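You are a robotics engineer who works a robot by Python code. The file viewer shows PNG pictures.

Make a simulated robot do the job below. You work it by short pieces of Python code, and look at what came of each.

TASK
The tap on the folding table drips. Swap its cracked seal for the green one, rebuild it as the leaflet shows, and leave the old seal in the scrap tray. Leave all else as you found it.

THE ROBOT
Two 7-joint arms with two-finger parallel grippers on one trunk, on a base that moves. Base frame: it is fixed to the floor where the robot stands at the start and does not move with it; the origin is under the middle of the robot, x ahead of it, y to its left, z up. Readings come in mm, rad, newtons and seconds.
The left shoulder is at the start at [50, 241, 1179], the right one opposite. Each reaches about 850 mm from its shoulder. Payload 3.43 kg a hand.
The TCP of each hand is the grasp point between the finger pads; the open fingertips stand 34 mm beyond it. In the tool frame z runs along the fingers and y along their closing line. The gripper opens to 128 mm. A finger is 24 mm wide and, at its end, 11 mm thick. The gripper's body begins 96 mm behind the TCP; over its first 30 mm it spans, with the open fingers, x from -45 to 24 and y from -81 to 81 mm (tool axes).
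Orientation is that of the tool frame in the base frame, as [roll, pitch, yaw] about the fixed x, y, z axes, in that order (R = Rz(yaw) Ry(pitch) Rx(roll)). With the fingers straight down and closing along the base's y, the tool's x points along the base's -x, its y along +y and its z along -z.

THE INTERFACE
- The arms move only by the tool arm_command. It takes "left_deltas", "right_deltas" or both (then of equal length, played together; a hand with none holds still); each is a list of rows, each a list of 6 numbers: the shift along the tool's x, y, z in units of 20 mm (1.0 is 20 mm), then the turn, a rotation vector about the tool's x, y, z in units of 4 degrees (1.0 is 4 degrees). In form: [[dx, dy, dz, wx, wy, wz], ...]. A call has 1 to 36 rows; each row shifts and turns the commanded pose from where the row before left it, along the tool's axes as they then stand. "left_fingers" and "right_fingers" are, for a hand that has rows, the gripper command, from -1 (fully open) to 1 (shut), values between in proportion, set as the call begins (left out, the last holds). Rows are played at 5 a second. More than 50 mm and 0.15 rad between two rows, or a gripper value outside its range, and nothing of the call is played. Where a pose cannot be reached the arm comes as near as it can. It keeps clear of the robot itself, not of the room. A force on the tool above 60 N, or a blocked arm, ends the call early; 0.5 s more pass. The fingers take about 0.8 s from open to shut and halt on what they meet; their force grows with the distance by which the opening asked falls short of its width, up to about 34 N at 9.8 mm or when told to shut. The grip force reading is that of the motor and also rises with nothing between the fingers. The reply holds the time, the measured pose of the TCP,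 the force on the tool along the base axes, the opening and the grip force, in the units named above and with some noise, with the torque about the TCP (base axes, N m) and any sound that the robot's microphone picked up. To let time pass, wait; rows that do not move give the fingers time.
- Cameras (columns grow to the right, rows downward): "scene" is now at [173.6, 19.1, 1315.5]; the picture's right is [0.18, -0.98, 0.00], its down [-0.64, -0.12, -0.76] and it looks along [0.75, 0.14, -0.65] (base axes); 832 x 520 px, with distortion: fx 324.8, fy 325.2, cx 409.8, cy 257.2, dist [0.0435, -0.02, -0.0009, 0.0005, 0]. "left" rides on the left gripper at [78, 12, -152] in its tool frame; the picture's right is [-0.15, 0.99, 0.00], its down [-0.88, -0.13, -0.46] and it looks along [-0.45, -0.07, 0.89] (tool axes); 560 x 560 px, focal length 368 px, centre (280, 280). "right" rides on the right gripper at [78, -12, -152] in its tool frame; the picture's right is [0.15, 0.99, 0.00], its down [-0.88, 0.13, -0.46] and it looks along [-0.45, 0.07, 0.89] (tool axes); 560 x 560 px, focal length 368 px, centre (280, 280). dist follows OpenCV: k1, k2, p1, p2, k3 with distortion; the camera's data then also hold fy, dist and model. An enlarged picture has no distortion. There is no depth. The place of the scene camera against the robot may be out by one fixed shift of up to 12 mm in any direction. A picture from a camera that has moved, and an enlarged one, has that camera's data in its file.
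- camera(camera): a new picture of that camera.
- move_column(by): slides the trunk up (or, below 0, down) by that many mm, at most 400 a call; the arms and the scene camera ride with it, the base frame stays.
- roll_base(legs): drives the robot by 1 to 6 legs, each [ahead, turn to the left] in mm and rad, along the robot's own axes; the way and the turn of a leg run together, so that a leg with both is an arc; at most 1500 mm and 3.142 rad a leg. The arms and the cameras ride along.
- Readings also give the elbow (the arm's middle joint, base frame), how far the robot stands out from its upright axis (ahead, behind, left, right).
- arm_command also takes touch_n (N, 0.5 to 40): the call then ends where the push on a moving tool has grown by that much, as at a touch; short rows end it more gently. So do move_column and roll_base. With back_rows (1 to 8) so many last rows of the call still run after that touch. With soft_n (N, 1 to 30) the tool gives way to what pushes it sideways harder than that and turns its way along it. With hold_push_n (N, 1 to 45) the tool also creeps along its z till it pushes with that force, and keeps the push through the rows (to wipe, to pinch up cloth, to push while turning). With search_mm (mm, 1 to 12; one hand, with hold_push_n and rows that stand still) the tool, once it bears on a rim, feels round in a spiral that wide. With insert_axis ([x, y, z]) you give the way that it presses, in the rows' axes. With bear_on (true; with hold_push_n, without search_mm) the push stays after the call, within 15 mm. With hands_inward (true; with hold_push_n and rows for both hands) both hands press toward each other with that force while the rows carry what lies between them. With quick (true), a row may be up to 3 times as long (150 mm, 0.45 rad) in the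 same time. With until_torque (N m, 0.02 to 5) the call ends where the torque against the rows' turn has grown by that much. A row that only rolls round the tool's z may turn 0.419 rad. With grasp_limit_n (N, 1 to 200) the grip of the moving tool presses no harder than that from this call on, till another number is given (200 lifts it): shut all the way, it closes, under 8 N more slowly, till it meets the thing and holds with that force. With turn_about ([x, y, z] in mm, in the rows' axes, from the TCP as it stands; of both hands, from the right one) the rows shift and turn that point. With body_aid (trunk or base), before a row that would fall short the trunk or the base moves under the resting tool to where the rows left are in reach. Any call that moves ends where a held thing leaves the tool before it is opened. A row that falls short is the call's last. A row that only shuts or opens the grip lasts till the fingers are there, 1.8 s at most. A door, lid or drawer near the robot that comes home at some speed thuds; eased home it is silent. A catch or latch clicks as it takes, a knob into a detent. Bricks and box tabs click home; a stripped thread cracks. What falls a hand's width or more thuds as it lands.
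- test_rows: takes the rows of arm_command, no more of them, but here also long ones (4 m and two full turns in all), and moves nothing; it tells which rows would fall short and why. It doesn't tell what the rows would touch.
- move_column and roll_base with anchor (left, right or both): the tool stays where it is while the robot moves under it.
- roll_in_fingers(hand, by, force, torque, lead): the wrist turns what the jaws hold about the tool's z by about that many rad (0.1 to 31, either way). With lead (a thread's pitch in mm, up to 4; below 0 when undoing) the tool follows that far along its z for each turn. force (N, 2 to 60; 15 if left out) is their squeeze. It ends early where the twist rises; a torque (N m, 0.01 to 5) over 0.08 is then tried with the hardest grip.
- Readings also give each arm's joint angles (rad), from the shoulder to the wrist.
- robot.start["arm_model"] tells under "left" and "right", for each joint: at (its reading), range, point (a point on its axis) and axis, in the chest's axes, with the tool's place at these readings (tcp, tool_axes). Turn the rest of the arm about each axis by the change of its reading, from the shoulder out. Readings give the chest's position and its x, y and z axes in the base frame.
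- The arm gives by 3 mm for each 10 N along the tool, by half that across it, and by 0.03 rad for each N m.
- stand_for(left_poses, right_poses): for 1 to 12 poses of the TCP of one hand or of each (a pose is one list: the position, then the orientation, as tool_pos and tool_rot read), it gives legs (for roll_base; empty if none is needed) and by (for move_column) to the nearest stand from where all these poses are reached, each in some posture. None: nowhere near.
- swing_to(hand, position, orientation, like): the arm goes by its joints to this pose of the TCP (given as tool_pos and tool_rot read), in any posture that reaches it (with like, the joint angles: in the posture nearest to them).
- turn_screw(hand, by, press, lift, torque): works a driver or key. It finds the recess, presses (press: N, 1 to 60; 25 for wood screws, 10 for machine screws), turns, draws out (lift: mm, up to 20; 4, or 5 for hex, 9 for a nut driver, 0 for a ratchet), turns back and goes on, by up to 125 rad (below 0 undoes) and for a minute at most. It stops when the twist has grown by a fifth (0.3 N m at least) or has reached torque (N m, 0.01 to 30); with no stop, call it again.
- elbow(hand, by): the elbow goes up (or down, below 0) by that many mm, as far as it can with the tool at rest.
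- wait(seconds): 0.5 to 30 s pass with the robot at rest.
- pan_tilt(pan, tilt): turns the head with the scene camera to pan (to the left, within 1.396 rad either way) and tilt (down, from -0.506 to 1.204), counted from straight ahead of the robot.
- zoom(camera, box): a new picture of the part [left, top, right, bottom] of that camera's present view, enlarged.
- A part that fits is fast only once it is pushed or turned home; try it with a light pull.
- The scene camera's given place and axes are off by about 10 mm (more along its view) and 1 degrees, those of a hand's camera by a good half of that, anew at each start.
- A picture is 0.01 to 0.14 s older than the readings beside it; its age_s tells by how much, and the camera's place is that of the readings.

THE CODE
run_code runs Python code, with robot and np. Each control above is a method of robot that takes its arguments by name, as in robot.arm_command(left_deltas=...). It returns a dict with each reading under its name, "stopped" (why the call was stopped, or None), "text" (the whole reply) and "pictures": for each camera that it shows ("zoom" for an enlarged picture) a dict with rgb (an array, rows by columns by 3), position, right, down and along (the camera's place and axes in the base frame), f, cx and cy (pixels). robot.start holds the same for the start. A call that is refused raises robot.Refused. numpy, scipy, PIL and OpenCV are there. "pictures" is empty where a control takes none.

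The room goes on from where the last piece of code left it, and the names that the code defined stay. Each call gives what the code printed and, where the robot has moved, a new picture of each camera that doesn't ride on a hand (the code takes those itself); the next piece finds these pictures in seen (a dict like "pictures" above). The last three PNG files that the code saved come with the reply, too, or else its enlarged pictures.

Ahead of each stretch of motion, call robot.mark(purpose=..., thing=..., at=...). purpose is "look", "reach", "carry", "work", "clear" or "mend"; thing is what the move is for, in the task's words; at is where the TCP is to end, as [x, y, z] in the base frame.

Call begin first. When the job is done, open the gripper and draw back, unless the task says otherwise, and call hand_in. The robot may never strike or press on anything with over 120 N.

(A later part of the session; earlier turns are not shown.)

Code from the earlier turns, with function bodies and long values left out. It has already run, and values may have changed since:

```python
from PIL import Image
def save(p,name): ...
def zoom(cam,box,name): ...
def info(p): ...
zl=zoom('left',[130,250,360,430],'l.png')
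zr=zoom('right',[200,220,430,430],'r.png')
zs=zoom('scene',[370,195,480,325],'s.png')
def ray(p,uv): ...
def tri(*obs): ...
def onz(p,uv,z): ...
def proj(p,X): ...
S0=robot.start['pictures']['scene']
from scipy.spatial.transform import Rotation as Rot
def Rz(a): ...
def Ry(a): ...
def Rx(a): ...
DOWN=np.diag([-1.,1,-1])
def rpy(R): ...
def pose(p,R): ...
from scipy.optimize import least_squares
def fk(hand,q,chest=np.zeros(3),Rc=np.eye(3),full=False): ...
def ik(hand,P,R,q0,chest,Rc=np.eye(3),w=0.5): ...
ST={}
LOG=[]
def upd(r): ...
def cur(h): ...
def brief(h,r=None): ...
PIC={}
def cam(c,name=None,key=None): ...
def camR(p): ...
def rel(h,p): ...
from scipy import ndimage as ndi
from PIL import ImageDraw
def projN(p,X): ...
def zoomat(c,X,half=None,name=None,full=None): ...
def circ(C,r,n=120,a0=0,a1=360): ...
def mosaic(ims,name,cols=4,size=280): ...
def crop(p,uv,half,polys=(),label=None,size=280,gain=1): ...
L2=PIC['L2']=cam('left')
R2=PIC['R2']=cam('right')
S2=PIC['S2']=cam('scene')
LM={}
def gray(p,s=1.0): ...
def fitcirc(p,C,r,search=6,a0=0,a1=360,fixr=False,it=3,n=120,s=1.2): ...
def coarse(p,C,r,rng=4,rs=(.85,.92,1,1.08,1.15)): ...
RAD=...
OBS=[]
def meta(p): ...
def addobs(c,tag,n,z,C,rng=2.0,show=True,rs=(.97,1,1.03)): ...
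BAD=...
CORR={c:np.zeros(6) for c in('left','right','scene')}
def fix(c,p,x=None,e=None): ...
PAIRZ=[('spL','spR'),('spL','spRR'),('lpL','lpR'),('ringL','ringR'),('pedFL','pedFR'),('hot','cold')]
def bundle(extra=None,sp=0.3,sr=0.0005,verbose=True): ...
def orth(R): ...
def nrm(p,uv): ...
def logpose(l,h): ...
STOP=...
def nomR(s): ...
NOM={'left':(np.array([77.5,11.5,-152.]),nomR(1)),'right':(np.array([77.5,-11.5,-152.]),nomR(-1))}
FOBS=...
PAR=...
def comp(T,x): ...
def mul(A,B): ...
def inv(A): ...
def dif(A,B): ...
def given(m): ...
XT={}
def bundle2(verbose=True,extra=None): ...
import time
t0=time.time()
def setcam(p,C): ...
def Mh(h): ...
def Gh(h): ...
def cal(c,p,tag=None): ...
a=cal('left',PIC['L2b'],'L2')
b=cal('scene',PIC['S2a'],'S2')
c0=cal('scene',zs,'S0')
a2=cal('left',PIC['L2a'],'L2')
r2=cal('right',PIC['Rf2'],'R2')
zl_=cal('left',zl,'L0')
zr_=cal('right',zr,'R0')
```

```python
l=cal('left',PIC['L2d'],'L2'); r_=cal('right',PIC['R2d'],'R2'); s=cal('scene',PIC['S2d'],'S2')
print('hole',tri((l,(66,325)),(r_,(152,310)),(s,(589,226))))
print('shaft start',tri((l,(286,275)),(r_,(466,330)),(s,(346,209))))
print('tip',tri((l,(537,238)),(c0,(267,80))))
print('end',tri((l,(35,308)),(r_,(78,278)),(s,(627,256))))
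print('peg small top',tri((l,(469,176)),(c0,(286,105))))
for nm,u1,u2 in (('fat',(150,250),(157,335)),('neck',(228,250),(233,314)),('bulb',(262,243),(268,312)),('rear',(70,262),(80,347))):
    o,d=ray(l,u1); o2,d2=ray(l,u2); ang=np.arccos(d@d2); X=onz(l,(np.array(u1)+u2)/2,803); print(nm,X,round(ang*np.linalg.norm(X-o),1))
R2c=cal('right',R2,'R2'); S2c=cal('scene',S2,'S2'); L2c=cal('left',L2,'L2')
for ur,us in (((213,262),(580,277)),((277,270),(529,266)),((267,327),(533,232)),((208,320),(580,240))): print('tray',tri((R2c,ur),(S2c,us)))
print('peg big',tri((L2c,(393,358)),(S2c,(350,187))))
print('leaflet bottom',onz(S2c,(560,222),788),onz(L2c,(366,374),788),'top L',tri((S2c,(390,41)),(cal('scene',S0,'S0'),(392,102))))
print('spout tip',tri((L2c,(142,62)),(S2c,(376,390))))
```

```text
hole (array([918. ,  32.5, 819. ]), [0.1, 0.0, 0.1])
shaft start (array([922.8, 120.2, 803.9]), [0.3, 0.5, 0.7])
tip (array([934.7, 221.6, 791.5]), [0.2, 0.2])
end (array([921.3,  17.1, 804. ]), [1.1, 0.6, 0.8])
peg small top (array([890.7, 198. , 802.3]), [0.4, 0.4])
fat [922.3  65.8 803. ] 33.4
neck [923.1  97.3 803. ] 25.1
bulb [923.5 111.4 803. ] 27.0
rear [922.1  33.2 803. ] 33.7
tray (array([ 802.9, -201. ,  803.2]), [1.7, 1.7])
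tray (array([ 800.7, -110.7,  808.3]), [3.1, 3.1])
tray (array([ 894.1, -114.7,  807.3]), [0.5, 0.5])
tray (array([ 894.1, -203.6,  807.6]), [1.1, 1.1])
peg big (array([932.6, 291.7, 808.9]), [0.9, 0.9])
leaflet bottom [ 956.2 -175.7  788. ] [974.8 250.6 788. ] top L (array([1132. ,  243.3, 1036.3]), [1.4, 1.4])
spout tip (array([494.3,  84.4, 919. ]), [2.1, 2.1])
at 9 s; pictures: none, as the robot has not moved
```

```python
YAW=-3.4; D0=Rz(YAW)@DOWN
qLn=np.array(ST['left_joint angles']); qRn=np.array(ST['right_joint angles'])
Rpick=Ry(-8)@Rz(-90)@DOWN
RhL=Rx(-45)@Rz(-90)@DOWN; RhR=Rx(45)@DOWN
print(RhL.round(2),RhR.round(2))
tests={'cap':('left',[619,75,1044],D0),'above':('left',[619,75,1100],D0),'seal':('left',[782,113,823],Rz(-86)@DOWN),'seal+':('left',[782,113,823],Rz(3)@DOWN),
 'drv':('left',[920,100,825],Rpick),'drvup':('left',[900,100,900],Rpick),'hL':('left',[740,30,1100],RhL),'hR':('right',[740,-22,1124],RhR),
 'ped':('left',[737,34,835],D0),'lpR':('left',[730,-101,870],D0),'tray':('left',[835,-145,840],Rz(-35)@Ry(-20)@DOWN),'pedFL':('left',[570,321,850],D0),'pegb':('left',[932,292,850],D0),'pegs':('left',[891,198,850],D0),
 'scr':('right',[619,75,1197],D0),'scr2':('right',[619,75,1197],Rz(-60)@DOWN)}
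for dx,hd,dz in ((242,0,0),(280,0,0),(242,-10,0),(262,-10,0),(262,-15,0)):
    ch=np.array([dx,0,1180.+dz]); print('stand',dx,hd,dz)
    for n,(h,P,R) in tests.items():
        q,e,er=ik(h,np.array(P,float),R,qLn if h=='left' else qRn,ch,Rz(hd))
        print('  ',n,round(e,1),round(er,3),q.round(2),fk(h,q,ch,Rz(hd),full=True)[2][3].round(0))
```

```text
[[-0.    1.    0.  ]
 [ 0.71  0.   -0.71]
 [-0.71 -0.   -0.71]] [[-1.    0.    0.  ]
 [ 0.    0.71  0.71]
 [ 0.    0.71 -0.71]]
stand 242 0 0
   cap 0.0 0.0 [ 1.68  0.47 -1.36  1.93  1.76 -1.78  1.43] [ 575.  365. 1215.]
   above 0.0 0.0 [ 1.79  0.45 -1.3   1.85  1.87 -1.85  1.41] [ 572.  358. 1247.]
   seal 0.0 0.0 [ 1.38  0.36 -1.65  1.23  1.44 -1.37 -0.6 ] [ 584.  330. 1121.]
   seal+ 0.0 0.0 [ 1.35  0.36 -1.61  1.23  1.41 -1.4   0.95] [ 582.  331. 1114.]
   drv 7.9 0.019 [ 1.37 -0.16 -1.62  0.13  1.51 -1.22 -1.26] [ 588.  171. 1119.]
   drvup 0.0 0.0 [ 1.5   0.06 -1.61  0.61  1.49 -1.37 -1.01] [ 602.  240. 1158.]
   hL 0.0 0.0 [ 1.36  0.57 -0.97  1.58  1.83 -1.4  -0.6 ] [ 558.  395. 1133.]
   hR 0.0 0.0 [ 1.42  0.55 -0.99  1.55 -1.28  1.41 -2.14] [ 564. -388. 1150.]
   ped 0.0 0.0 [ 1.36  0.23 -1.62  1.34  1.4  -1.43  1.07] [ 592.  293. 1116.]
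   lpR 0.0 0.0 [ 1.44 -0.19 -1.63  0.95  1.48 -1.47  1.09] [ 590.  163. 1138.]
   tray 0.0 0.0 [ 1.37 -0.33 -1.69  0.56  1.39 -1.05  0.34] [ 572.  121. 1119.]
   pedFL 0.0 0.0 [ 1.31  1.35 -1.64  2.23  1.32 -1.35  0.85] [ 376.  539. 1156.]
   pegb 23.5 0.06 [ 1.4   0.14 -1.3   0.13  1.3  -1.38 -0.07] [ 598.  266. 1134.]
   pegs 0.0 0.0 [ 1.42  0.1  -1.58  0.35  1.55 -1.42  0.19] [ 599.  252. 1132.]
   scr 0.0 0.0 [ 1.98 -0.09 -1.22  1.24 -1.26  1.98 -1.62] [ 571. -195. 1309.]
   scr2 0.0 0.0 [ 2.05 -0.07 -1.31  1.24 -1.17  1.91 -0.66] [ 564. -200. 1325.]
stand 280 0 0
   cap 0.0 0.0 [ 1.69  0.49 -1.35  2.06  1.8  -1.76  1.55] [ 610.  369. 1218.]
   above 0.0 0.0 [ 1.81  0.47 -1.29  1.98  1.93 -1.83  1.53] [ 606.  363. 1252.]
   seal 0.0 0.0 [ 1.37  0.44 -1.67  1.44  1.41 -1.37 -0.47] [ 613.  354. 1121.]
   seal+ 0.0 0.0 [ 1.33  0.44 -1.61  1.44  1.37 -1.41  1.07] [ 611.  355. 1111.]
   drv 0.0 0.0 [ 1.39  0.1  -1.66  0.69  1.45 -1.25 -0.94] [ 635.  251. 1121.]
   drvup 0.0 0.0 [ 1.51  0.22 -1.62  0.98  1.46 -1.38 -0.8 ] [ 636.  291. 1160.]
   hL 0.0 0.0 [ 1.32  0.64 -0.95  1.75  1.83 -1.37 -0.49] [ 584.  413. 1128.]
   hR 0.0 0.0 [ 1.4   0.61 -0.97  1.72 -1.28  1.38 -2.03] [ 591. -406. 1146.]
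   ped 0.0 0.0 [ 1.35  0.29 -1.62  1.52  1.36 -1.45  1.19] [ 625.  310. 1112.]
   lpR 0.0 0.0 [ 1.43 -0.13 -1.63  1.16  1.46 -1.48  1.24] [ 632.  182. 1135.]
   tray 0.0 0.0 [ 1.38 -0.21 -1.71  0.89  1.29 -1.08  0.58] [ 623.  158. 1120.]
   pedFL 0.0 0.0 [ 1.3   1.44 -1.68  2.36  1.27 -1.33  0.89] [ 386.  546. 1162.]
   pegb 0.1 0.0 [ 1.42  0.17 -1.57  0.17  1.57 -1.42 -0.05] [ 635.  274. 1132.]
   pegs 0.0 0.0 [ 1.41  0.35 -1.58  0.87  1.49 -1.42  0.46] [ 624.  329. 1131.]
   scr 0.0 0.0 [ 2.   -0.07 -1.2   1.37 -1.19  1.95 -1.49] [ 608. -201. 1314.]
   scr2 0.0 0.0 [ 2.09 -0.04 -1.32  1.37 -1.09  1.86 -0.54] [ 596. -209. 1337.]
stand 242 -10 0
   cap 0.0 0.0 [ 1.68  0.7  -1.34  2.09  1.8  -1.79  1.55] [ 609.  367. 1211.]
   above 0.0 0.0 [ 1.79  0.67 -1.28  2.01  1.92 -1.87  1.54] [ 608.  360. 1241.]
   seal 0.0 0.0 [ 1.36  0.65 -1.64  1.47  1.42 -1.36 -0.48] [ 613.  353. 1124.]
   seal+ 0.0 0.0 [ 1.32  0.65 -1.58  1.47  1.39 -1.39  1.07] [ 610.  353. 1116.]
   drv 0.0 0.0 [ 1.38  0.32 -1.64  0.76  1.45 -1.24 -0.93] [ 637.  255. 1123.]
   drvup 0.0 0.0 [ 1.5   0.44 -1.6   1.02  1.45 -1.39 -0.8 ] [ 637.  291. 1159.]
   hL 0.0 0.0 [ 1.3   0.86 -0.92  1.77  1.87 -1.35 -0.51] [ 579.  413. 1134.]
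   hR 0.0 0.0 [ 1.47  0.28 -1.03  1.32 -1.29  1.44 -2.26] [ 535. -366. 1159.]
   ped 0.0 0.0 [ 1.34  0.5  -1.59  1.56  1.37 -1.44  1.19] [ 626.  310. 1115.]
   lpR 0.0 0.0 [ 1.43  0.09 -1.6   1.23  1.45 -1.48  1.26] [ 637.  184. 1134.]
   tray 0.0 0.0 [ 1.38  0.02 -1.67  0.97  1.27 -1.09  0.61] [ 631.  162. 1121.]
   pedFL 0.0 0.0 [ 1.33  1.65 -1.73  2.35  1.29 -1.28  0.86] [ 381.  536. 1178.]
   pegb 0.0 0.0 [ 1.41  0.42 -1.55  0.29  1.57 -1.41 -0.02] [ 635.  285. 1133.]
   pegs 0.0 0.0 [ 1.4   0.56 -1.55  0.9   1.5  -1.42  0.46] [ 624.  328. 1133.]
   scr 0.0 0.0 [ 2.02 -0.3  -1.21  1.03 -1.29  1.97 -1.8 ] [ 523. -183. 1313.]
   scr2 0.0 0.0 [ 2.06 -0.29 -1.28  1.03 -1.22  1.92 -0.82] [ 518. -186. 1323.]
stand 262 -10 0
   cap 0.0 0.0 [ 1.68  0.7  -1.33  2.16  1.82 -1.78  1.61] [ 629.  368. 1213.]
   above 0.0 0.0 [ 1.8   0.67 -1.27  2.08  1.96 -1.86  1.6 ] [ 627.  361. 1244.]
   seal 0.0 0.0 [ 1.36  0.68 -1.65  1.57  1.4  -1.36 -0.42] [ 628.  363. 1125.]
   seal+ 0.0 0.0 [ 1.31  0.68 -1.58  1.57  1.37 -1.4   1.13] [ 625.  364. 1115.]
   drv 0.0 0.0 [ 1.39  0.4  -1.65  0.94  1.43 -1.25 -0.82] [ 655.  279. 1125.]
   drvup 0.0 0.0 [ 1.5   0.5  -1.61  1.16  1.44 -1.39 -0.72] [ 653.  309. 1160.]
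   hL 0.0 0.0 [ 1.29  0.9  -0.92  1.86  1.88 -1.33 -0.47] [ 592.  423. 1135.]
   hR 0.0 0.0 [ 1.45  0.32 -1.02  1.43 -1.29  1.43 -2.2 ] [ 550. -378. 1154.]
   ped 0.0 0.0 [ 1.33  0.52 -1.59  1.65  1.35 -1.45  1.26] [ 643.  317. 1113.]
   lpR 0.0 0.0 [ 1.42  0.11 -1.6   1.32  1.43 -1.49  1.33] [ 658.  190. 1132.]
   tray 0.0 0.0 [ 1.38  0.05 -1.68  1.09  1.23 -1.1   0.7 ] [ 653.  172. 1120.]
   pedFL 0.0 0.0 [ 1.33  1.71 -1.76  2.42  1.26 -1.27  0.87] [ 385.  538. 1182.]
   pegb 0.0 0.0 [ 1.39  0.61 -1.54  0.66  1.54 -1.41  0.17] [ 639.  341. 1134.]
   pegs 0.0 0.0 [ 1.39  0.64 -1.55  1.06  1.49 -1.42  0.54] [ 635.  350. 1133.]
   scr 0.0 0.0 [ 2.02 -0.28 -1.2   1.12 -1.26  1.96 -1.72] [ 544. -191. 1314.]
   scr2 0.0 0.0 [ 2.08 -0.26 -1.28  1.12 -1.18  1.9  -0.75] [ 538. -195. 1328.]
stand 262 -15 0
   cap 0.0 0.0 [ 1.69  0.81 -1.32  2.24  1.85 -1.78  1.67] [ 645.  367. 1211.]
   above 0.0 0.0 [ 1.81  0.78 -1.26  2.15  1.99 -1.86  1.66] [ 643.  359. 1242.]
   seal 0.0 0.0 [ 1.35  0.82 -1.65  1.67  1.39 -1.35 -0.37] [ 640.  369. 1128.]
   seal+ 0.0 0.0 [ 1.29  0.82 -1.57  1.67  1.36 -1.39  1.18] [ 638.  370. 1118.]
   drv 0.0 0.0 [ 1.38  0.57 -1.65  1.09  1.41 -1.25 -0.74] [ 669.  296. 1128.]
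   drvup 0.0 0.0 [ 1.5   0.66 -1.6   1.29  1.42 -1.4  -0.66] [ 666.  322. 1160.]
   hL 0.0 0.0 [ 1.29  1.06 -0.93  1.94  1.93 -1.27 -0.45] [ 597.  432. 1146.]
   hR 0.0 0.0 [ 1.47  0.19 -1.04  1.31 -1.29  1.45 -2.27] [ 534. -365. 1160.]
   ped 0.0 0.0 [ 1.31  0.65 -1.58  1.74  1.34 -1.44  1.31] [ 659.  321. 1114.]
   lpR 0.0 0.0 [ 1.41  0.24 -1.58  1.43  1.42 -1.5   1.4 ] [ 678.  194. 1130.]
   tray 0.0 0.0 [ 1.38  0.19 -1.67  1.23  1.19 -1.13  0.78] [ 675.  181. 1120.]
   pedFL 0.0 0.0 [ 1.34  1.87 -1.81  2.46  1.24 -1.23  0.85] [ 382.  530. 1192.]
   pegb 0.0 0.0 [ 1.37  0.8  -1.53  0.86  1.53 -1.41  0.25] [ 644.  364. 1136.]
   pegs 0.0 0.0 [ 1.37  0.8  -1.54  1.19  1.48 -1.41  0.6 ] [ 645.  363. 1135.]
   scr 0.0 0.0 [ 2.05 -0.37 -1.19  1.02 -1.28  1.95 -1.81] [ 521. -184. 1316.]
   scr2 0.0 0.0 [ 2.09 -0.36 -1.26  1.02 -1.2   1.91 -0.84] [ 515. -186. 1327.]
at 9 s; pictures: none, as the robot has not moved
```

```python
robot.mark(purpose='reach',thing='cap on the tap lever',at=[619,75,1075])
r=upd(robot.roll_base(legs=[[40,-0.055]])); print(r['text'])
RAD.update(hot=13.5,cold=13.6,tube=2.6,pedFL=8.8,pedFR=8.8)
LM['green']=np.array([782,113.5,792.2])
def quality(p,C,r,n=60):
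    G=gray(p,1.2); X=circ(C,r,n); U=projN(p,X); T=np.roll(U,-1,0)-np.roll(U,1,0); Nn=np.c_[T[:,1],-T[:,0]]; Nn/=np.linalg.norm(Nn,axis=1)[:,None]
    ts=np.arange(-5,5.01,.5); Q=U[:,None,:]+ts[None,:,None]*Nn[:,None,:]
    V=np.stack([ndi.map_coordinates(G[...,c],[Q[...,1]-.5,Q[...,0]-.5],order=1,mode='nearest') for c in range(3)],-1)
    g=np.linalg.norm(V[:,4:]-V[:,:-4],axis=2); tt=ts[2:-2]
    return float(np.mean((np.abs(tt[g.argmax(1)])<=1.0)&(g.max(1)>4)))
def observe(c,tag,names=None,show='m1.png',thr=0.72):
    F=cam(c); PIC[tag]=F; Fc=cal(c,F); H,W=F['rgb'].shape[:2]; ims=[]; ok=[]
    if c!='scene': STOP[tag]=cur(c)
    OBS[:]=[o for o in OBS if o[1]!=tag]
    for n in (names or RAD):
        if (LM[n]-Fc['position'])@Fc['along']<50: continue
        U=projN(Fc,circ(LM[n],RAD[n],12))
        if U.min()<3 or U[:,0].max()>W-3 or U[:,1].max()>H-3: continue
        if c!='scene' and U[:,1].max()>430: continue
        z=zoomat(c,LM[n],full=Fc,half=max(69 if c=='scene' else 46,int(np.ptp(U[:,0])*.8))); zc=cal(c,z)
        try:
            C,r_=coarse(zc,LM[n],RAD[n],rng=2.2,rs=(1,)); C,r_,e=fitcirc(zc,C,r_,search=2)
        except Exception as ex: continue
        q=quality(zc,C,r_); good=q>thr and abs(r_-RAD[n])<0.25+.01*RAD[n]
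        uv=projN(zc,C)[0]
        if good: OBS.append((c,tag,n,meta(z),uv)); ok.append(n)
        h=int(max(25,np.ptp(projN(zc,circ(C,r_))[:,0])*.9))
        ims.append(crop(zc,uv,h,[projN(zc,circ(C,r_,40))],f'{tag} {n} r{r_:.1f} q{q:.2f} {"OK" if good else "-"}',size=160))
    if show and ims: mosaic(ims,show,7,160)
    print(tag,'seen:',ok); return ims
ims=observe('left','L3',show=None)+observe('right','R3',show=None)+observe('scene','S3',show=None); mosaic(ims,'m1.png',9,160)
save(PIC['L3'],'l.png')
```

```text
clock: 10.4
left_tool_pos: [662.0, 150.4, 1112.2]
left_tool_rot: [3.14, 0.004, 3.035]
left_contact_force: [-0.1, -0.1, -0.4]
left_ft_torque: [0.01, -0.02, 0.0]
left_gripper_width: 127.9
left_gripper_force: 0.0
left_joint angles: [1.778, 0.752, -1.246, 1.979, 1.915, -1.93, 1.267]
left_elbow: [587.3, 421.6, 1238.3]
right_tool_pos: [694.4, -150.1, 1114.6]
right_tool_rot: [-3.141, 0.0, 3.081]
right_contact_force: [0.4, 0.4, 0.3]
right_ft_torque: [0.04, -0.02, -0.03]
right_gripper_width: 127.9
right_gripper_force: 0.1
right_joint angles: [1.74, 0.525, -1.236, 1.726, -1.346, 1.957, -1.871]
right_elbow: [581.3, -399.2, 1232.5]
trunk travel left (down, up): [-352.0, 49.0]
robot x, y, heading: [280.1, -3.3, -0.061]
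stands out: [468.0, 280.0, 506.0, 447.0]
chest position: [281.0, -3.2, 1181.4]
chest axes: [[0.9982, -0.0603, 0.0004], [0.0603, 0.9982, -0.0001], [-0.0004, 0.0001, 1.0]]
head pan, tilt: [0.25, 0.901]
L3 seen: ['spL', 'lpL', 'spR', 'lpR', 'spRR', 'ringL', 'pedFL', 'ringR', 'hot', 'cold', 'green', 'tube']
R3 seen: ['spL', 'spR', 'lpR', 'spRR', 'ringR', 'pedFR', 'green', 'tube']
S3 seen: ['spL', 'lpL', 'spR', 'lpR', 'spRR', 'ringL', 'pedFL', 'ringR', 'pedFR', 'cold', 'tube']
at 10 s; pictures: scene, m1.png, l.png
```

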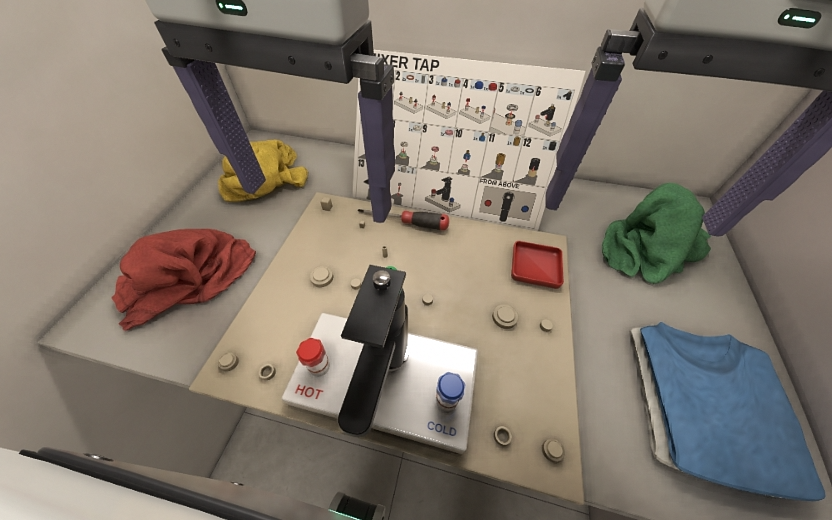

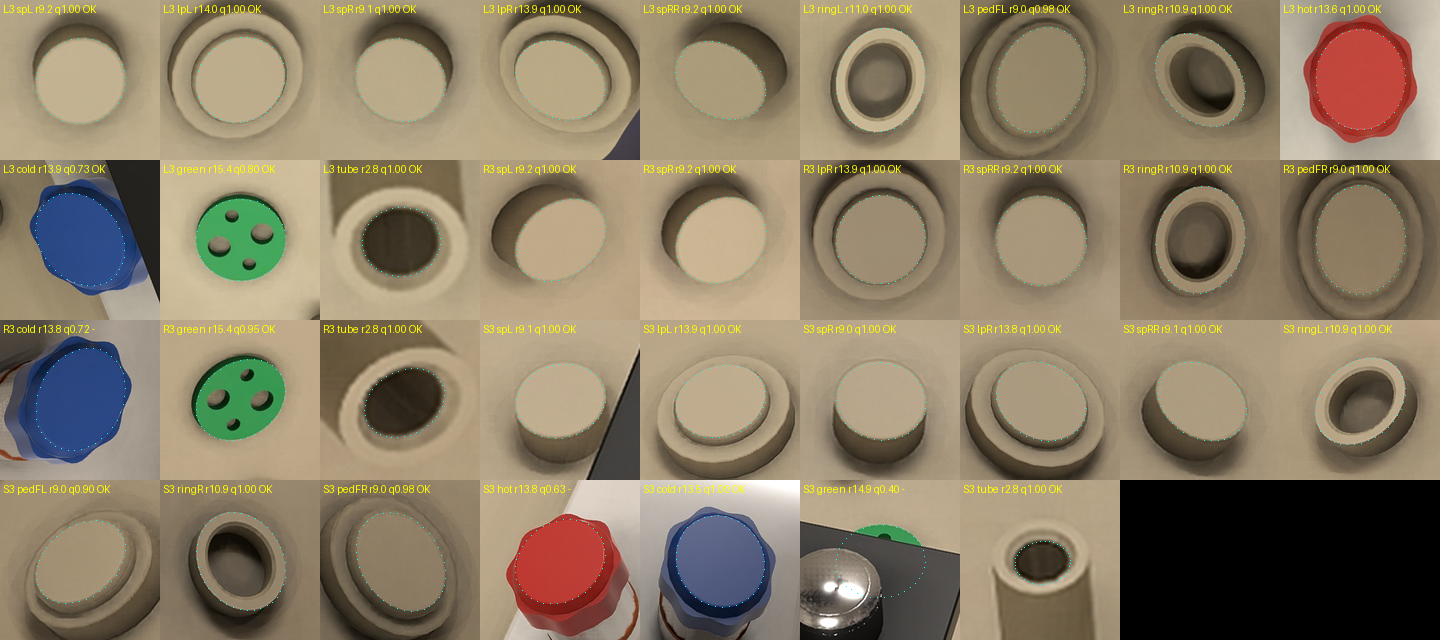

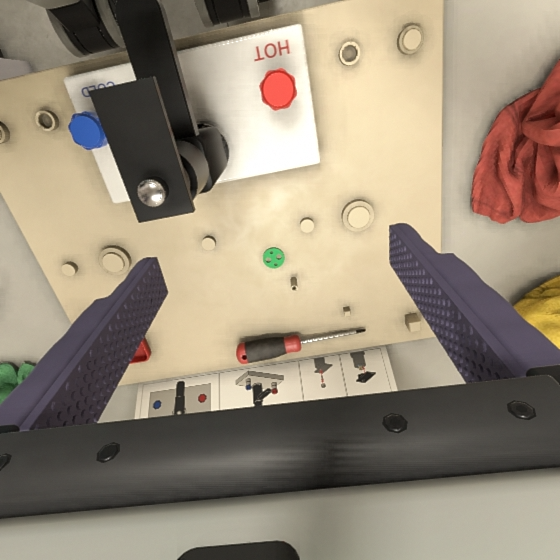

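```python
RAD.update(spL=9.15,spR=9.15,spRR=9.15,lpL=13.9,lpR=13.9,ringL=10.9,ringR=10.9,pedFL=9,pedFR=9,tube=2.8,green=15.4,hot=13.7,cold=13.7)
BAD|={('L3','cold')}
bundle2()
PIC['L3c']=zoom('left',[105,140,197,232],'l.png')
PIC['L3d']=zoom('left',[230,280,380,430],'l2.png')
PIC['S3d']=zoom('scene',[330,195,468,300],'s.png')
```

```text
Mleft [ 2.33 -4.28 -4.03] [ 0.3  4.8 -2. ] sd [0.26 0.45 1.47] [1.9 1.1 0.9] 
Mright [-1.41 -3.23 -7.38] [ 5.9 -0.9 -6.9] sd [0.29 0.49 1.49] [2.  1.2 1. ] 
Gleft [-0.16  0.65 -0.42] [0.1 0.4 0.3] sd [0.46 0.45 0.45] [1.2 1.1 1.1] 
Gright [ 0.71  0.15 -0.04] [1.1 0.7 0.5] sd [0.52 0.49 0.52] [1.2 1.3 1.2] 
scene [-2.25  2.6  -2.37] [-6.3  4.   1. ] sd [0.61 0.92 1.5 ] [1.9 1.1 1. ] 
pad [11.63 -0.07 34.02] [0.1  0.44 0.49]
t_L0 [-0.03  0.28  0.11] [ 0.7 -1.   0.2] sd [0.4  0.41 0.44] [1.1 1.1 1. ] 0.1
t_L1 [ 0.2  -0.54 -0.41] [-0.3 -0.4  2.1] sd [0.41 0.42 0.47] [1.  1.1 1.1] 0.12
t_L2 [-0.78 -0.    1.02] [-1.1 -0.7 -1.2] sd [0.33 0.34 0.33] [0.9 1.  0.8] 0.07
t_R0 [ 0.96  0.41 -0.41] [-0.9 -0.1 -0.8] sd [0.45 0.42 0.49] [1.1 1.  1. ] 0.13
t_R2 [-0.09 -0.1  -0.1 ] [ 1.5  0.1 -1.6] sd [0.36 0.38 0.34] [1.  1.  0.9] 0.14
t_S0 [-0.24  0.64  0.04] [ 0.1 -0.  -0.2] sd [0.47 0.59 0.46] [0.8 0.7 0.7] 0.12
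t_S2 [ 0.13 -0.31 -0.1 ] [0.1 0.1 0. ] sd [0.41 0.44 0.38] [0.7 0.7 0.6] 0.12
l_cold [568.51 -15.97 884.86] [0.71 0.31 1.35]
l_green [781.14 114.69 793.59] [0.85 0.38 1.46]
l_hot [579.77 173.15 884.86] [0.72 0.34 1.35]
l_lpL [748.64 238.16 803.17] [0.84 0.45 1.44]
l_lpR [ 728.53 -100.46  803.17] [0.83 0.39 1.44]
l_pedFL [568.77 322.85 803.47] [0.83 0.5  1.38]
l_pedFR [ 539.95 -163.19  803.46] [0.83 0.41 1.38]
l_ringL [564.79 257.11 799.69] [0.82 0.43 1.39]
l_ringR [543.72 -97.48 799.67] [0.82 0.36 1.39]
l_spL [744.56 170.42 799.06] [0.83 0.39 1.44]
l_spR [736.45  34.98 799.07] [0.82 0.34 1.43]
l_spRR [ 724.41 -168.19  799.07] [0.84 0.45 1.44]
l_tube [822.31 133.8  815.85] [0.84 0.4  1.47]
t_L3 [ 0.19 -0.88  0.12] [ 0.6  4.6 -0.3] sd [0.34 0.35 0.34] [0.9 1.1 0.8] 0.08
t_R3 [-0.4   0.83 -0.19] [-0.   0.3  0.6] sd [0.41 0.41 0.36] [1.  1.  0.9] 0.1
t_S3 [ 0.09 -0.22  0.04] [-0.2 -0.   0.1] sd [0.41 0.45 0.39] [0.7 0.7 0.6] 0.16
finger res px [ 0.1  0.3 -0.4  0.1  0.3 -1.3  0.4  0.8  0.9  1.2 -0.7 -4.3 -0.6 -0.4
 -0.2  1.4]
at 10 s; pictures: l.png, l2.png, s.png
```

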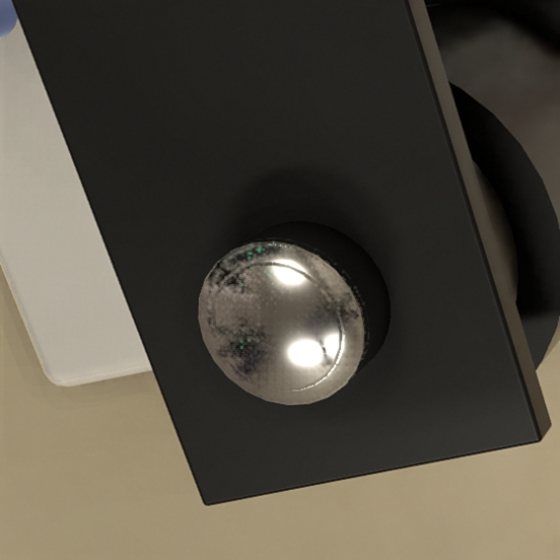

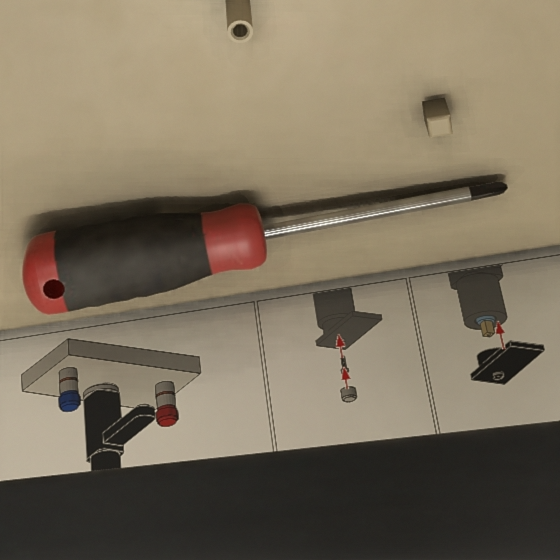

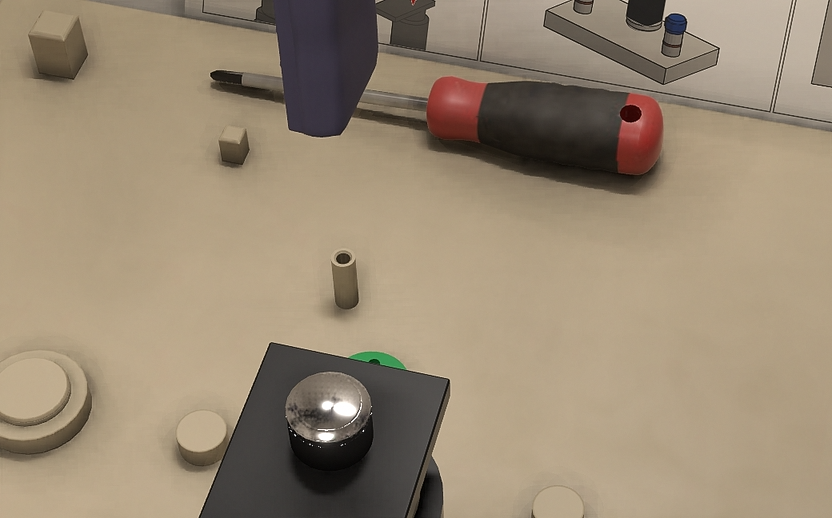

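```python
zoom('scene',[385,120,485,180],'z1.png'); zoom('scene',[455,130,560,195],'z2.png'); zoom('scene',[385,160,485,220],'z3.png')
```

```text
at 10 s; pictures: z1.png, z2.png, z3.png
```

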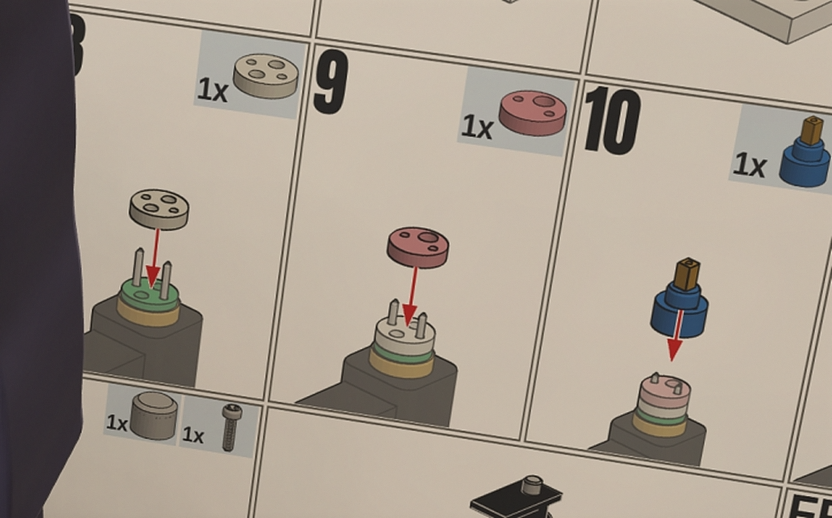

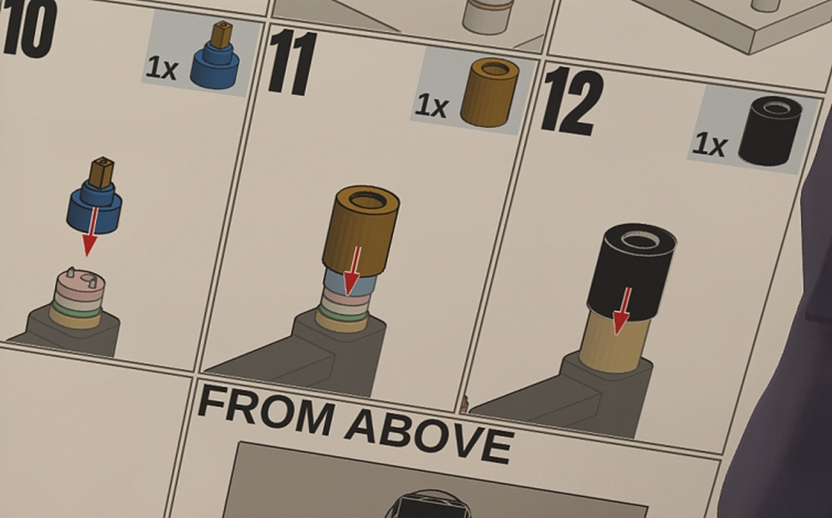

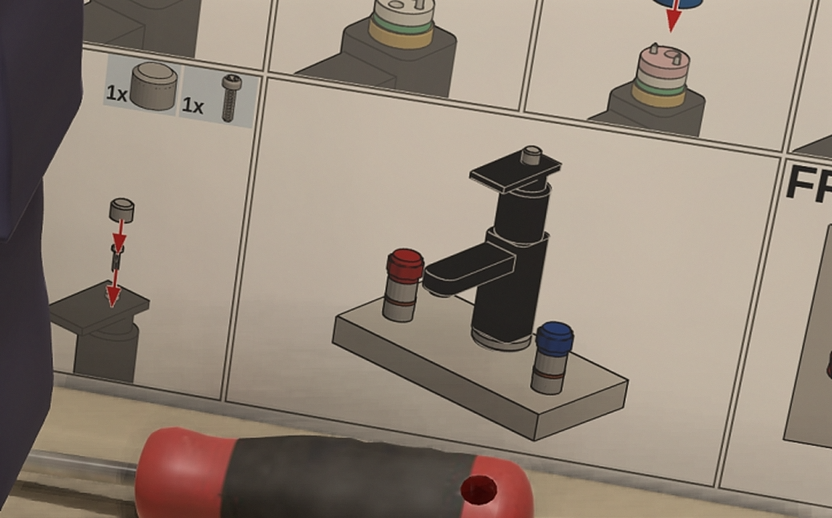

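```python
a=cal('left',PIC['L3c'],'L3'); s=cal('scene',PIC['S3d'],'S3'); l=cal('left',PIC['L3d'],'L3')
a2=cal('left',PIC['L2b'],'L2'); b=cal('scene',PIC['S2a'],'S2'); c0=cal('scene',zs,'S0'); l2=cal('left',PIC['L2d'],'L2'); r2=cal('right',PIC['R2d'],'R2'); s2=cal('scene',PIC['S2d'],'S2')
print('cap rim',tri((a,(281,322)),(s,(329,407)),(b,(395,240)),(c0,(416,70))))
BL=tri((a,(537,440)),(s,(271,343)),(a2,(377,526)),(b,(349,196))); BR=tri((a,(205,504)),(s,(450,379)),(b,(485,227)),(c0,(474,71))); print(BL,BR)
print('FR',tri((a2,(10,98)),(b,(398,477)),(c0,(435,194))),'FL',tri((a2,(251,60)),(b,(243,438)),(c0,(329,179))))
print('tip',tri((l,(507,187)),(s,(210,75)),(l2,(537,238)),(c0,(267,80))))
print('black start',tri((l,(470,193)),(s,(242,78)),(l2,(498,242)),(c0,(288,81))))
print('shaft start',tri((l,(265,234)),(s,(428,104)),(l2,(286,275)),(r2,(466,330)),(s2,(346,209))))
print('hole',tri((l,(54,289)),(s,(630,113)),(l2,(66,325)),(r2,(152,310)),(s2,(589,226))))
print('end',tri((l,(23,276)),(s,(663,134)),(l2,(35,308)),(r2,(78,278)),(s2,(627,256))))
print('tube foot',onz(s,(346,299),789), 'peg small',tri((l,(439,125)),(s,(234,134))),'peg big',tri((s,(58,24)),(c0,(172,48))))
def overlay(p,polys,name,col=(0,255,255),gain=1,rad=1):
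    im=Image.fromarray(np.clip(np.asarray(p['rgb'],float)*gain,0,255).astype(np.uint8)); d=ImageDraw.Draw(im)
    for X in polys:
        for u,v in projN(p,X): d.ellipse([u-.5-rad*.6,v-.5-rad*.6,u-.5+rad*.6,v-.5+rad*.6],fill=col)
    im.save(name); return im
C=np.array([618.4,76.2,1009.3])
overlay(a,[circ(C,9,40),circ(C+[0,0,11],9,40)],'l.png',gain=1.6); overlay(s,[circ(C,9,40),circ(C+[0,0,11],9,40)],'s.png',gain=1.6)
```

```text
cap rim (array([ 618.5,   75.9, 1021.1]), [0.2, 0.3, 0.1, 0.4])
(array([ 640.3,   95.1, 1010.3]), [0.1, 0.0, 0.2, 0.0]) (array([ 638. ,   53.9, 1010.3]), [0.3, 0.1, 0.1, 0.1])
FR (array([ 552.4,   59.2, 1010.1]), [0.7, 0.7, 0.2]) FL (array([ 554.5,  100.6, 1009.5]), [0.8, 0.5, 0.4])
tip (array([933.3, 222.7, 793.9]), [0.5, 0.4, 0.3, 0.2])
black start (array([930.4, 206.8, 796.9]), [0.1, 0.4, 0.2, 0.3])
shaft start (array([922.6, 121.1, 805.4]), [0.6, 0.5, 0.1, 0.5, 0.7])
hole (array([917.3,  33.3, 820.9]), [0.1, 0.2, 0.0, 0.1, 0.1])
end (array([919.8,  18.1, 806.8]), [1.4, 1.6, 1.2, 1.1, 0.6])
tube foot [823.3 134.5 789. ] peg small (array([891.1, 199.2, 802.6]), [0.4, 0.4]) peg big (array([934.6, 292. , 811.6]), [0.6, 0.6])
at 10 s; pictures: l.png, s.png
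```

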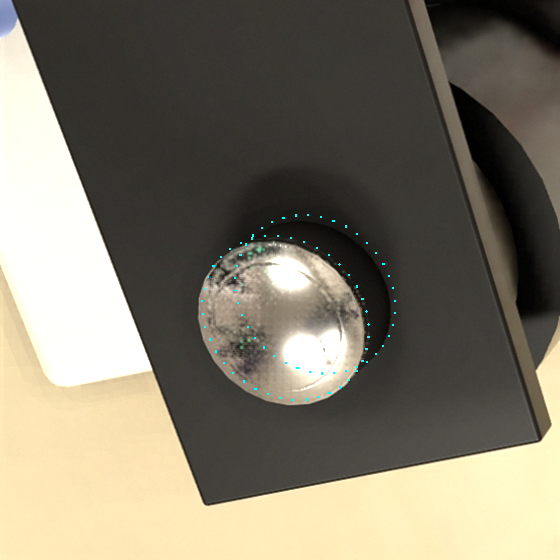

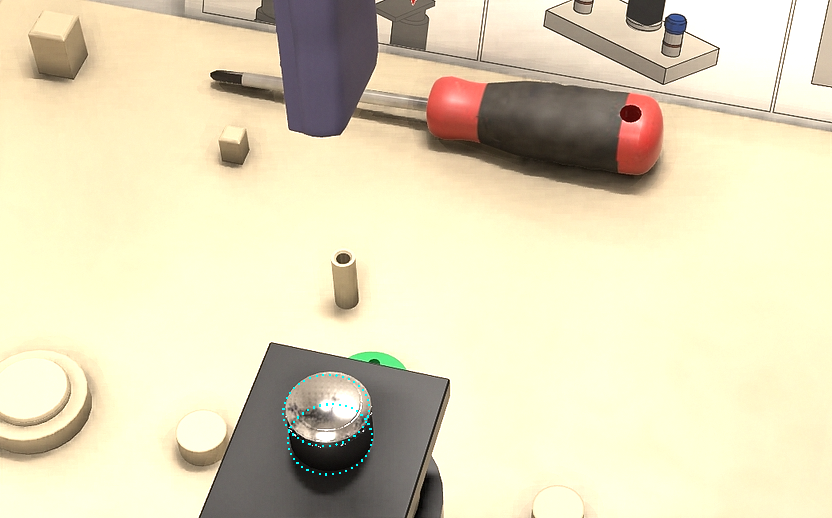

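```python
from scipy.spatial.transform import Slerp
EST={}
def est(h): return EST[h] if h in EST else cur(h)
def dense(start,wps,blend=25.):
    pts=[start]+[(np.array(p,float),R) for p,R in wps]
    def lerp(A,B,s): return A[0]+(B[0]-A[0])*s, A[1]@Rot.from_rotvec(s*Rot.from_matrix(A[1].T@B[1]).as_rotvec()).as_matrix()
    def dist(A,B): return max(np.linalg.norm(A[0]-B[0]),260*Rot.from_matrix(A[1].T@B[1]).magnitude(),1e-6)
    out=[]; a=pts[0]
    for i in range(1,len(pts)):
        B=pts[i]
        if i<len(pts)-1:
            bl=blend[i-1] if np.ndim(blend) else blend
            b=min(bl,dist(pts[i-1],B)*.5,dist(B,pts[i+1])*.5); e=lerp(B,pts[i-1],b/dist(pts[i-1],B)); n=lerp(B,pts[i+1],b/dist(B,pts[i+1]))
            out+=[lerp(a,e,s) for s in np.linspace(0,1,20,endpoint=False)]
            out+=[lerp(lerp(e,B,s),lerp(B,n,s),s) for s in np.linspace(0,1,20,endpoint=False)]; a=n
        else: out+=[lerp(a,B,s) for s in np.linspace(0,1,21)]
    S=np.r_[0,np.cumsum([dist(out[i],out[i+1]) for i in range(len(out)-1)])]
    return out,S,lerp
def sample(start,wps,n=None,step=32.,blend=25.,ease=True):
    out,S,lerp=dense(start,wps,blend)
    if n is None: n=int(np.clip(np.ceil(S[-1]/step*1.3+(1 if ease else 0)),2 if ease else 1,36))
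    t=np.arange(1,n+1)/n
    if ease:
        tt=np.linspace(0,1,401); v=np.minimum(1,np.minimum(tt,1-tt)/.25); v=v*v*(3-2*v)*.85+.15; c=np.r_[0,np.cumsum((v[1:]+v[:-1])/2)]; t=np.interp(t,tt,c/c[-1])
    res=[]
    for s in t*S[-1]:
        i=min(np.searchsorted(S,s,side='right')-1,len(S)-2); res.append(lerp(out[i],out[i+1],(s-S[i])/(S[i+1]-S[i])))
    return res
def torows(start,poses):
    rows=[];a=start
    for b in poses:
        d=dif(a,b); rows.append([float(x) for x in np.r_[d[:3]/20,np.degrees(d[3:])/4]]); a=b
    return rows
def fing(w): return float(np.clip(1-2*w/128.,-1,1))
def plan(L=None,R=None,step=32.,blend=25.,ease=True,n=None,hold=0):
    W={h:w for h,w in(('left',L),('right',R)) if w}
    n=n or max(len(sample(est(h),w,None,step,blend,ease)) for h,w in W.items())
    return {h+'_deltas':torows(est(h),sample(est(h),w,n,step,blend,ease))+[[0.]*6]*hold for h,w in W.items()},W
def go(L=None,R=None,wl=None,wr=None,step=32.,blend=25.,ease=True,n=None,hold=0,test=True,quiet=False,**kw):
    args,W=plan(L,R,step,blend,ease,n,hold)
    if test:
        t=robot.test_rows(**args)['text']
        if 'short' in t and not t.lower().startswith('all') and 'no row' not in t.lower(): print('TEST:',t); return None
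    if wl is not None: args['left_fingers']=fing(wl); args.setdefault('left_deltas',[[0.]*6]*len(args.get('right_deltas',[0])))
    if wr is not None: args['right_fingers']=fing(wr); args.setdefault('right_deltas',[[0.]*6]*len(args.get('left_deltas',[0])))
    r=upd(robot.arm_command(**args,**kw))
    for h,w in W.items():
        if r['stopped'] is None and not any(k in kw for k in('hold_push_n','soft_n')): EST[h]=(np.array(w[-1][0],float),w[-1][1])
        else: EST.pop(h,None)
        if not quiet: brief(h)
    return r
def locate(h,tag,show=None,names=None,setest=True):
    observe(h,tag,names=names,show=show); obs=[o for o in OBS if o[1]==tag and o[2] in LM]; g=given(PIC[tag])
    def f(x):
        X=comp(STOP[tag],x); C=mul(X,Mh(h)); r=[x/np.r_[[.6]*3,[.002]*3],dif(g,mul(X,Gh(h)))/np.r_[[.6]*3,[.0015]*3]]
        for o in obs:
            c=C[1].T@(LM[o[2]]-C[0]); r.append((c[:2]/c[2]-nrm(o[3],o[4]))*o[3]['f']/.35)
        return np.concatenate(r)
    s=least_squares(f,np.zeros(6),x_scale=np.r_[[1]*3,[.003]*3],loss='soft_l1',f_scale=1.5); X=XT[tag]=comp(STOP[tag],s.x); PAR['t_'+tag]=s.x.copy()
    sd=np.sqrt(np.diag(np.linalg.inv(s.jac.T@s.jac)))
    print(tag,'TCP',X[0].round(2),'sd',sd[:3].round(2),'rms',(np.sqrt(np.mean(s.fun[12:]**2))*.35).round(2) if obs else None,'| vs aim',(X[0]-est(h)[0]).round(2),(Rot.from_matrix(X[1]@est(h)[1].T).as_rotvec()*1000).round(1),'| vs reading',(X[0]-STOP[tag][0]).round(2))
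    if setest: EST[h]=X
    return X
EST['left']=XT['L3']; EST['right']=XT['R3']
AX=np.array([618.5,76.0])
def at(xy,z): return np.array([xy[0],xy[1],z],float)
args,_=plan(L=[(at(AX,1075),D0)],R=[([700,-215,1120],Rx(15)@D0)]); print(robot.test_rows(**args)['text'])
```

```text
every row is in reach
at 10 s; pictures: scene
```

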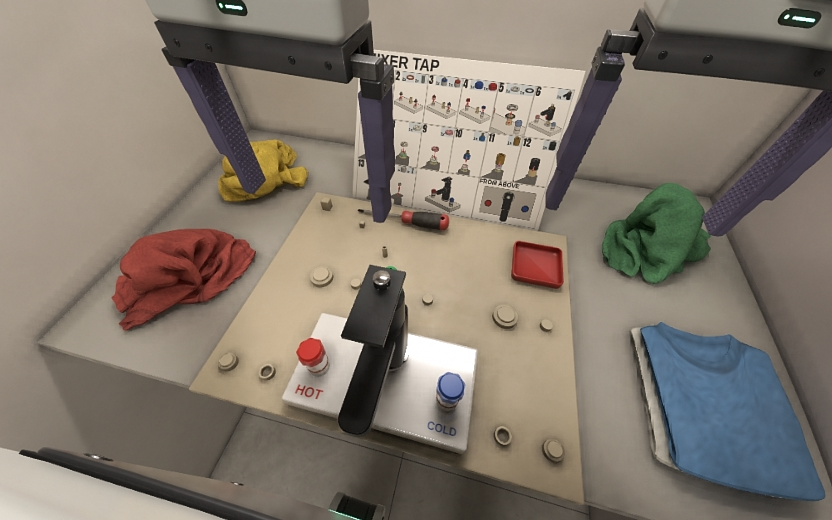

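```python
def go(L=None,R=None,wl=None,wr=None,step=32.,blend=25.,ease=True,n=None,hold=0,test=True,quiet=False,**kw):
    args,W=plan(L,R,step,blend,ease,n,hold)
    if test:
        t=robot.test_rows(**args)['text']
        if 'every row is in reach' not in t: raise RuntimeError('TEST: '+t)
    if wl is not None: args['left_fingers']=fing(wl); args.setdefault('left_deltas',[[0.]*6]*len(args.get('right_deltas',[0])))
    if wr is not None: args['right_fingers']=fing(wr); args.setdefault('right_deltas',[[0.]*6]*len(args.get('left_deltas',[0])))
    r=upd(robot.arm_command(**args,**kw))
    for h,w in W.items():
        if r['stopped'] is None and not any(k in kw for k in('hold_push_n','soft_n')): EST[h]=(np.array(w[-1][0],float),w[-1][1])
        else: EST.pop(h,None)
        if not quiet: brief(h)
    for k in r:
        if 'sound' in k or 'hear' in k: print(k,r[k])
    return r
robot.mark(purpose='reach',thing='cap on the tap lever',at=[618.5,76,1046])
r=go(L=[(at(AX,1072),D0)],wl=34)
print(r['text'])
locate('left','L4',show='m1.png'); save(PIC['L4'],'l.png')
```

```text
left P [ 619.5   76.6 1072.3] rpy [3.139e+00 1.000e-03 3.083e+00] F [0.3, -0.4, 0.0] T [-0.02, -0.02, -0.02] w 33.9 g 0.1 stop None t 11.9
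clock: 11.9
left_tool_pos: [619.5, 76.6, 1072.3]
left_tool_rot: [3.139, 0.001, 3.083]
left_contact_force: [0.3, -0.4, 0.0]
left_ft_torque: [-0.02, -0.02, -0.02]
left_gripper_width: 33.9
left_gripper_force: 0.1
left_joint angles: [1.859, 0.578, -1.426, 2.087, 1.93, -1.71, 1.555]
left_elbow: [613.6, 370.0, 1259.7]
right_tool_pos: [694.9, -150.1, 1114.4]
right_tool_rot: [-3.141, 0.0, 3.081]
right_contact_force: [-0.9, 1.3, -0.1]
right_ft_torque: [0.01, 0.0, 0.0]
right_gripper_width: 127.9
right_gripper_force: 0.1
right_joint angles: [1.74, 0.525, -1.237, 1.726, -1.346, 1.957, -1.871]
right_elbow: [581.3, -399.2, 1232.5]
left joints allow a turn about the tool's z of: [4.538, -2.269]
trunk travel left (down, up): [-352.0, 49.0]
robot x, y, heading: [280.4, -3.3, -0.061]
stands out: [468.0, 280.0, 454.0, 447.0]
chest position: [281.5, -2.3, 1182.4]
chest axes: [[0.9982, -0.0603, 0.0], [0.0603, 0.9982, -0.0001], [0.0, 0.0001, 1.0]]
head pan, tilt: [0.25, 0.901]
L4 seen: ['spL', 'lpL', 'lpR', 'spRR', 'ringL', 'pedFL', 'ringR', 'pedFR', 'hot', 'cold']
L4 TCP [ 619.02   76.04 1072.06] sd [0.09 0.09 0.05] rms 0.19 | vs aim [0.52 0.04 0.06] [ 4.1 -0.6  1.4] | vs reading [-0.48 -0.56 -0.24]
at 12 s; pictures: scene, m1.png, l.png
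```

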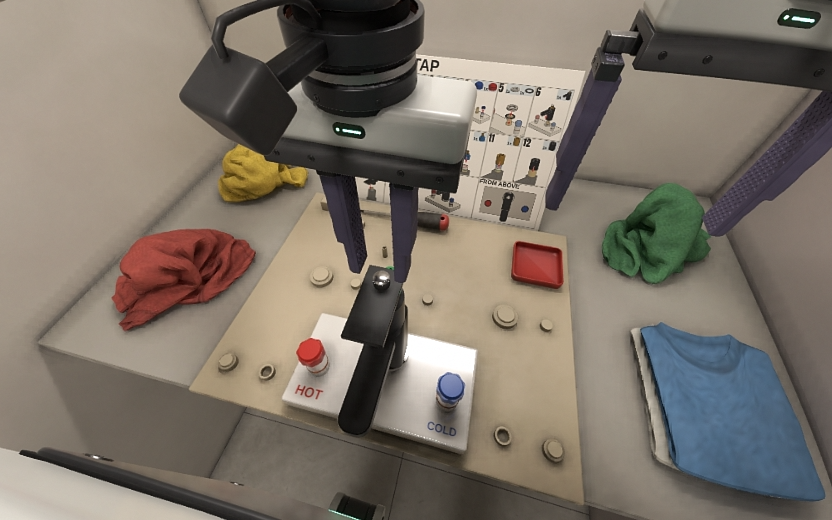

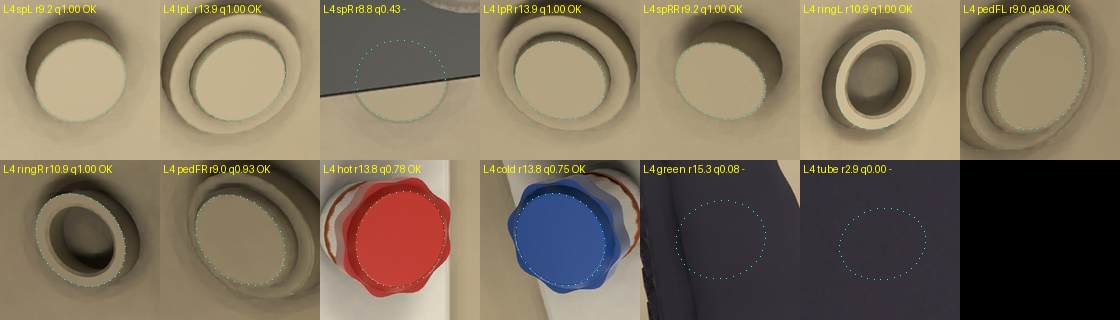

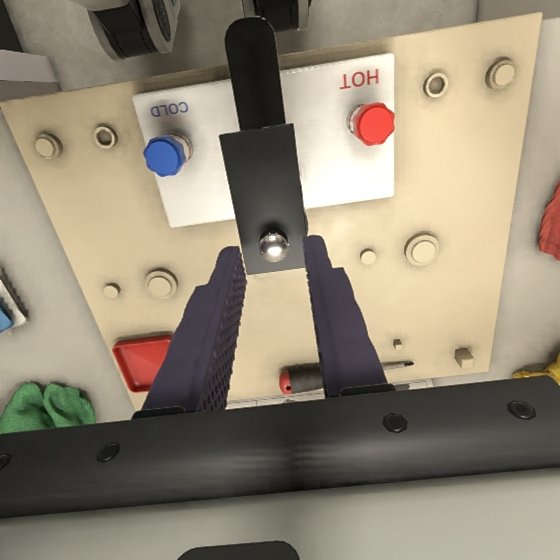

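```python
z=PIC['L4c']=zoom('left',[226,212,318,304],'l.png'); zc=cal('left',z,'L4'); X=XT['L4']
def padpts(X,w,z=34,hw=11.6): return np.array([X[0]+X[1]@np.array([sx*hw,sy*w/2,z]) for sx in(1,-1) for sy in(-1,1)])
print(projN(zc,padpts(X,33.9)).round(1))
overlay(zc,[circ(at(AX,1010.3),8.7,40),circ(at(AX,1020.5),8.7,40),padpts(X,33.9)],'l.png',gain=1.5)
s=PIC['S4c']=zoom('scene',[312,228,450,314],'s.png'); sc=cal('scene',s); print(projN(sc,padpts(X,33.9)).round(1))
overlay(sc,[circ(at(AX,1010.3),8.7,40),circ(at(AX,1020.5),8.7,40),padpts(X,33.9)],'s.png',gain=1.5)
```

```text
[[ 86.3 202.3]
 [461.4 150.9]
 [133.4 429. ]
 [490.2 382.5]]
[[489.5 317.7]
 [287.9 274.8]
 [527.4 205.2]
 [333.7 165.7]]
at 12 s; pictures: l.png, s.png
```

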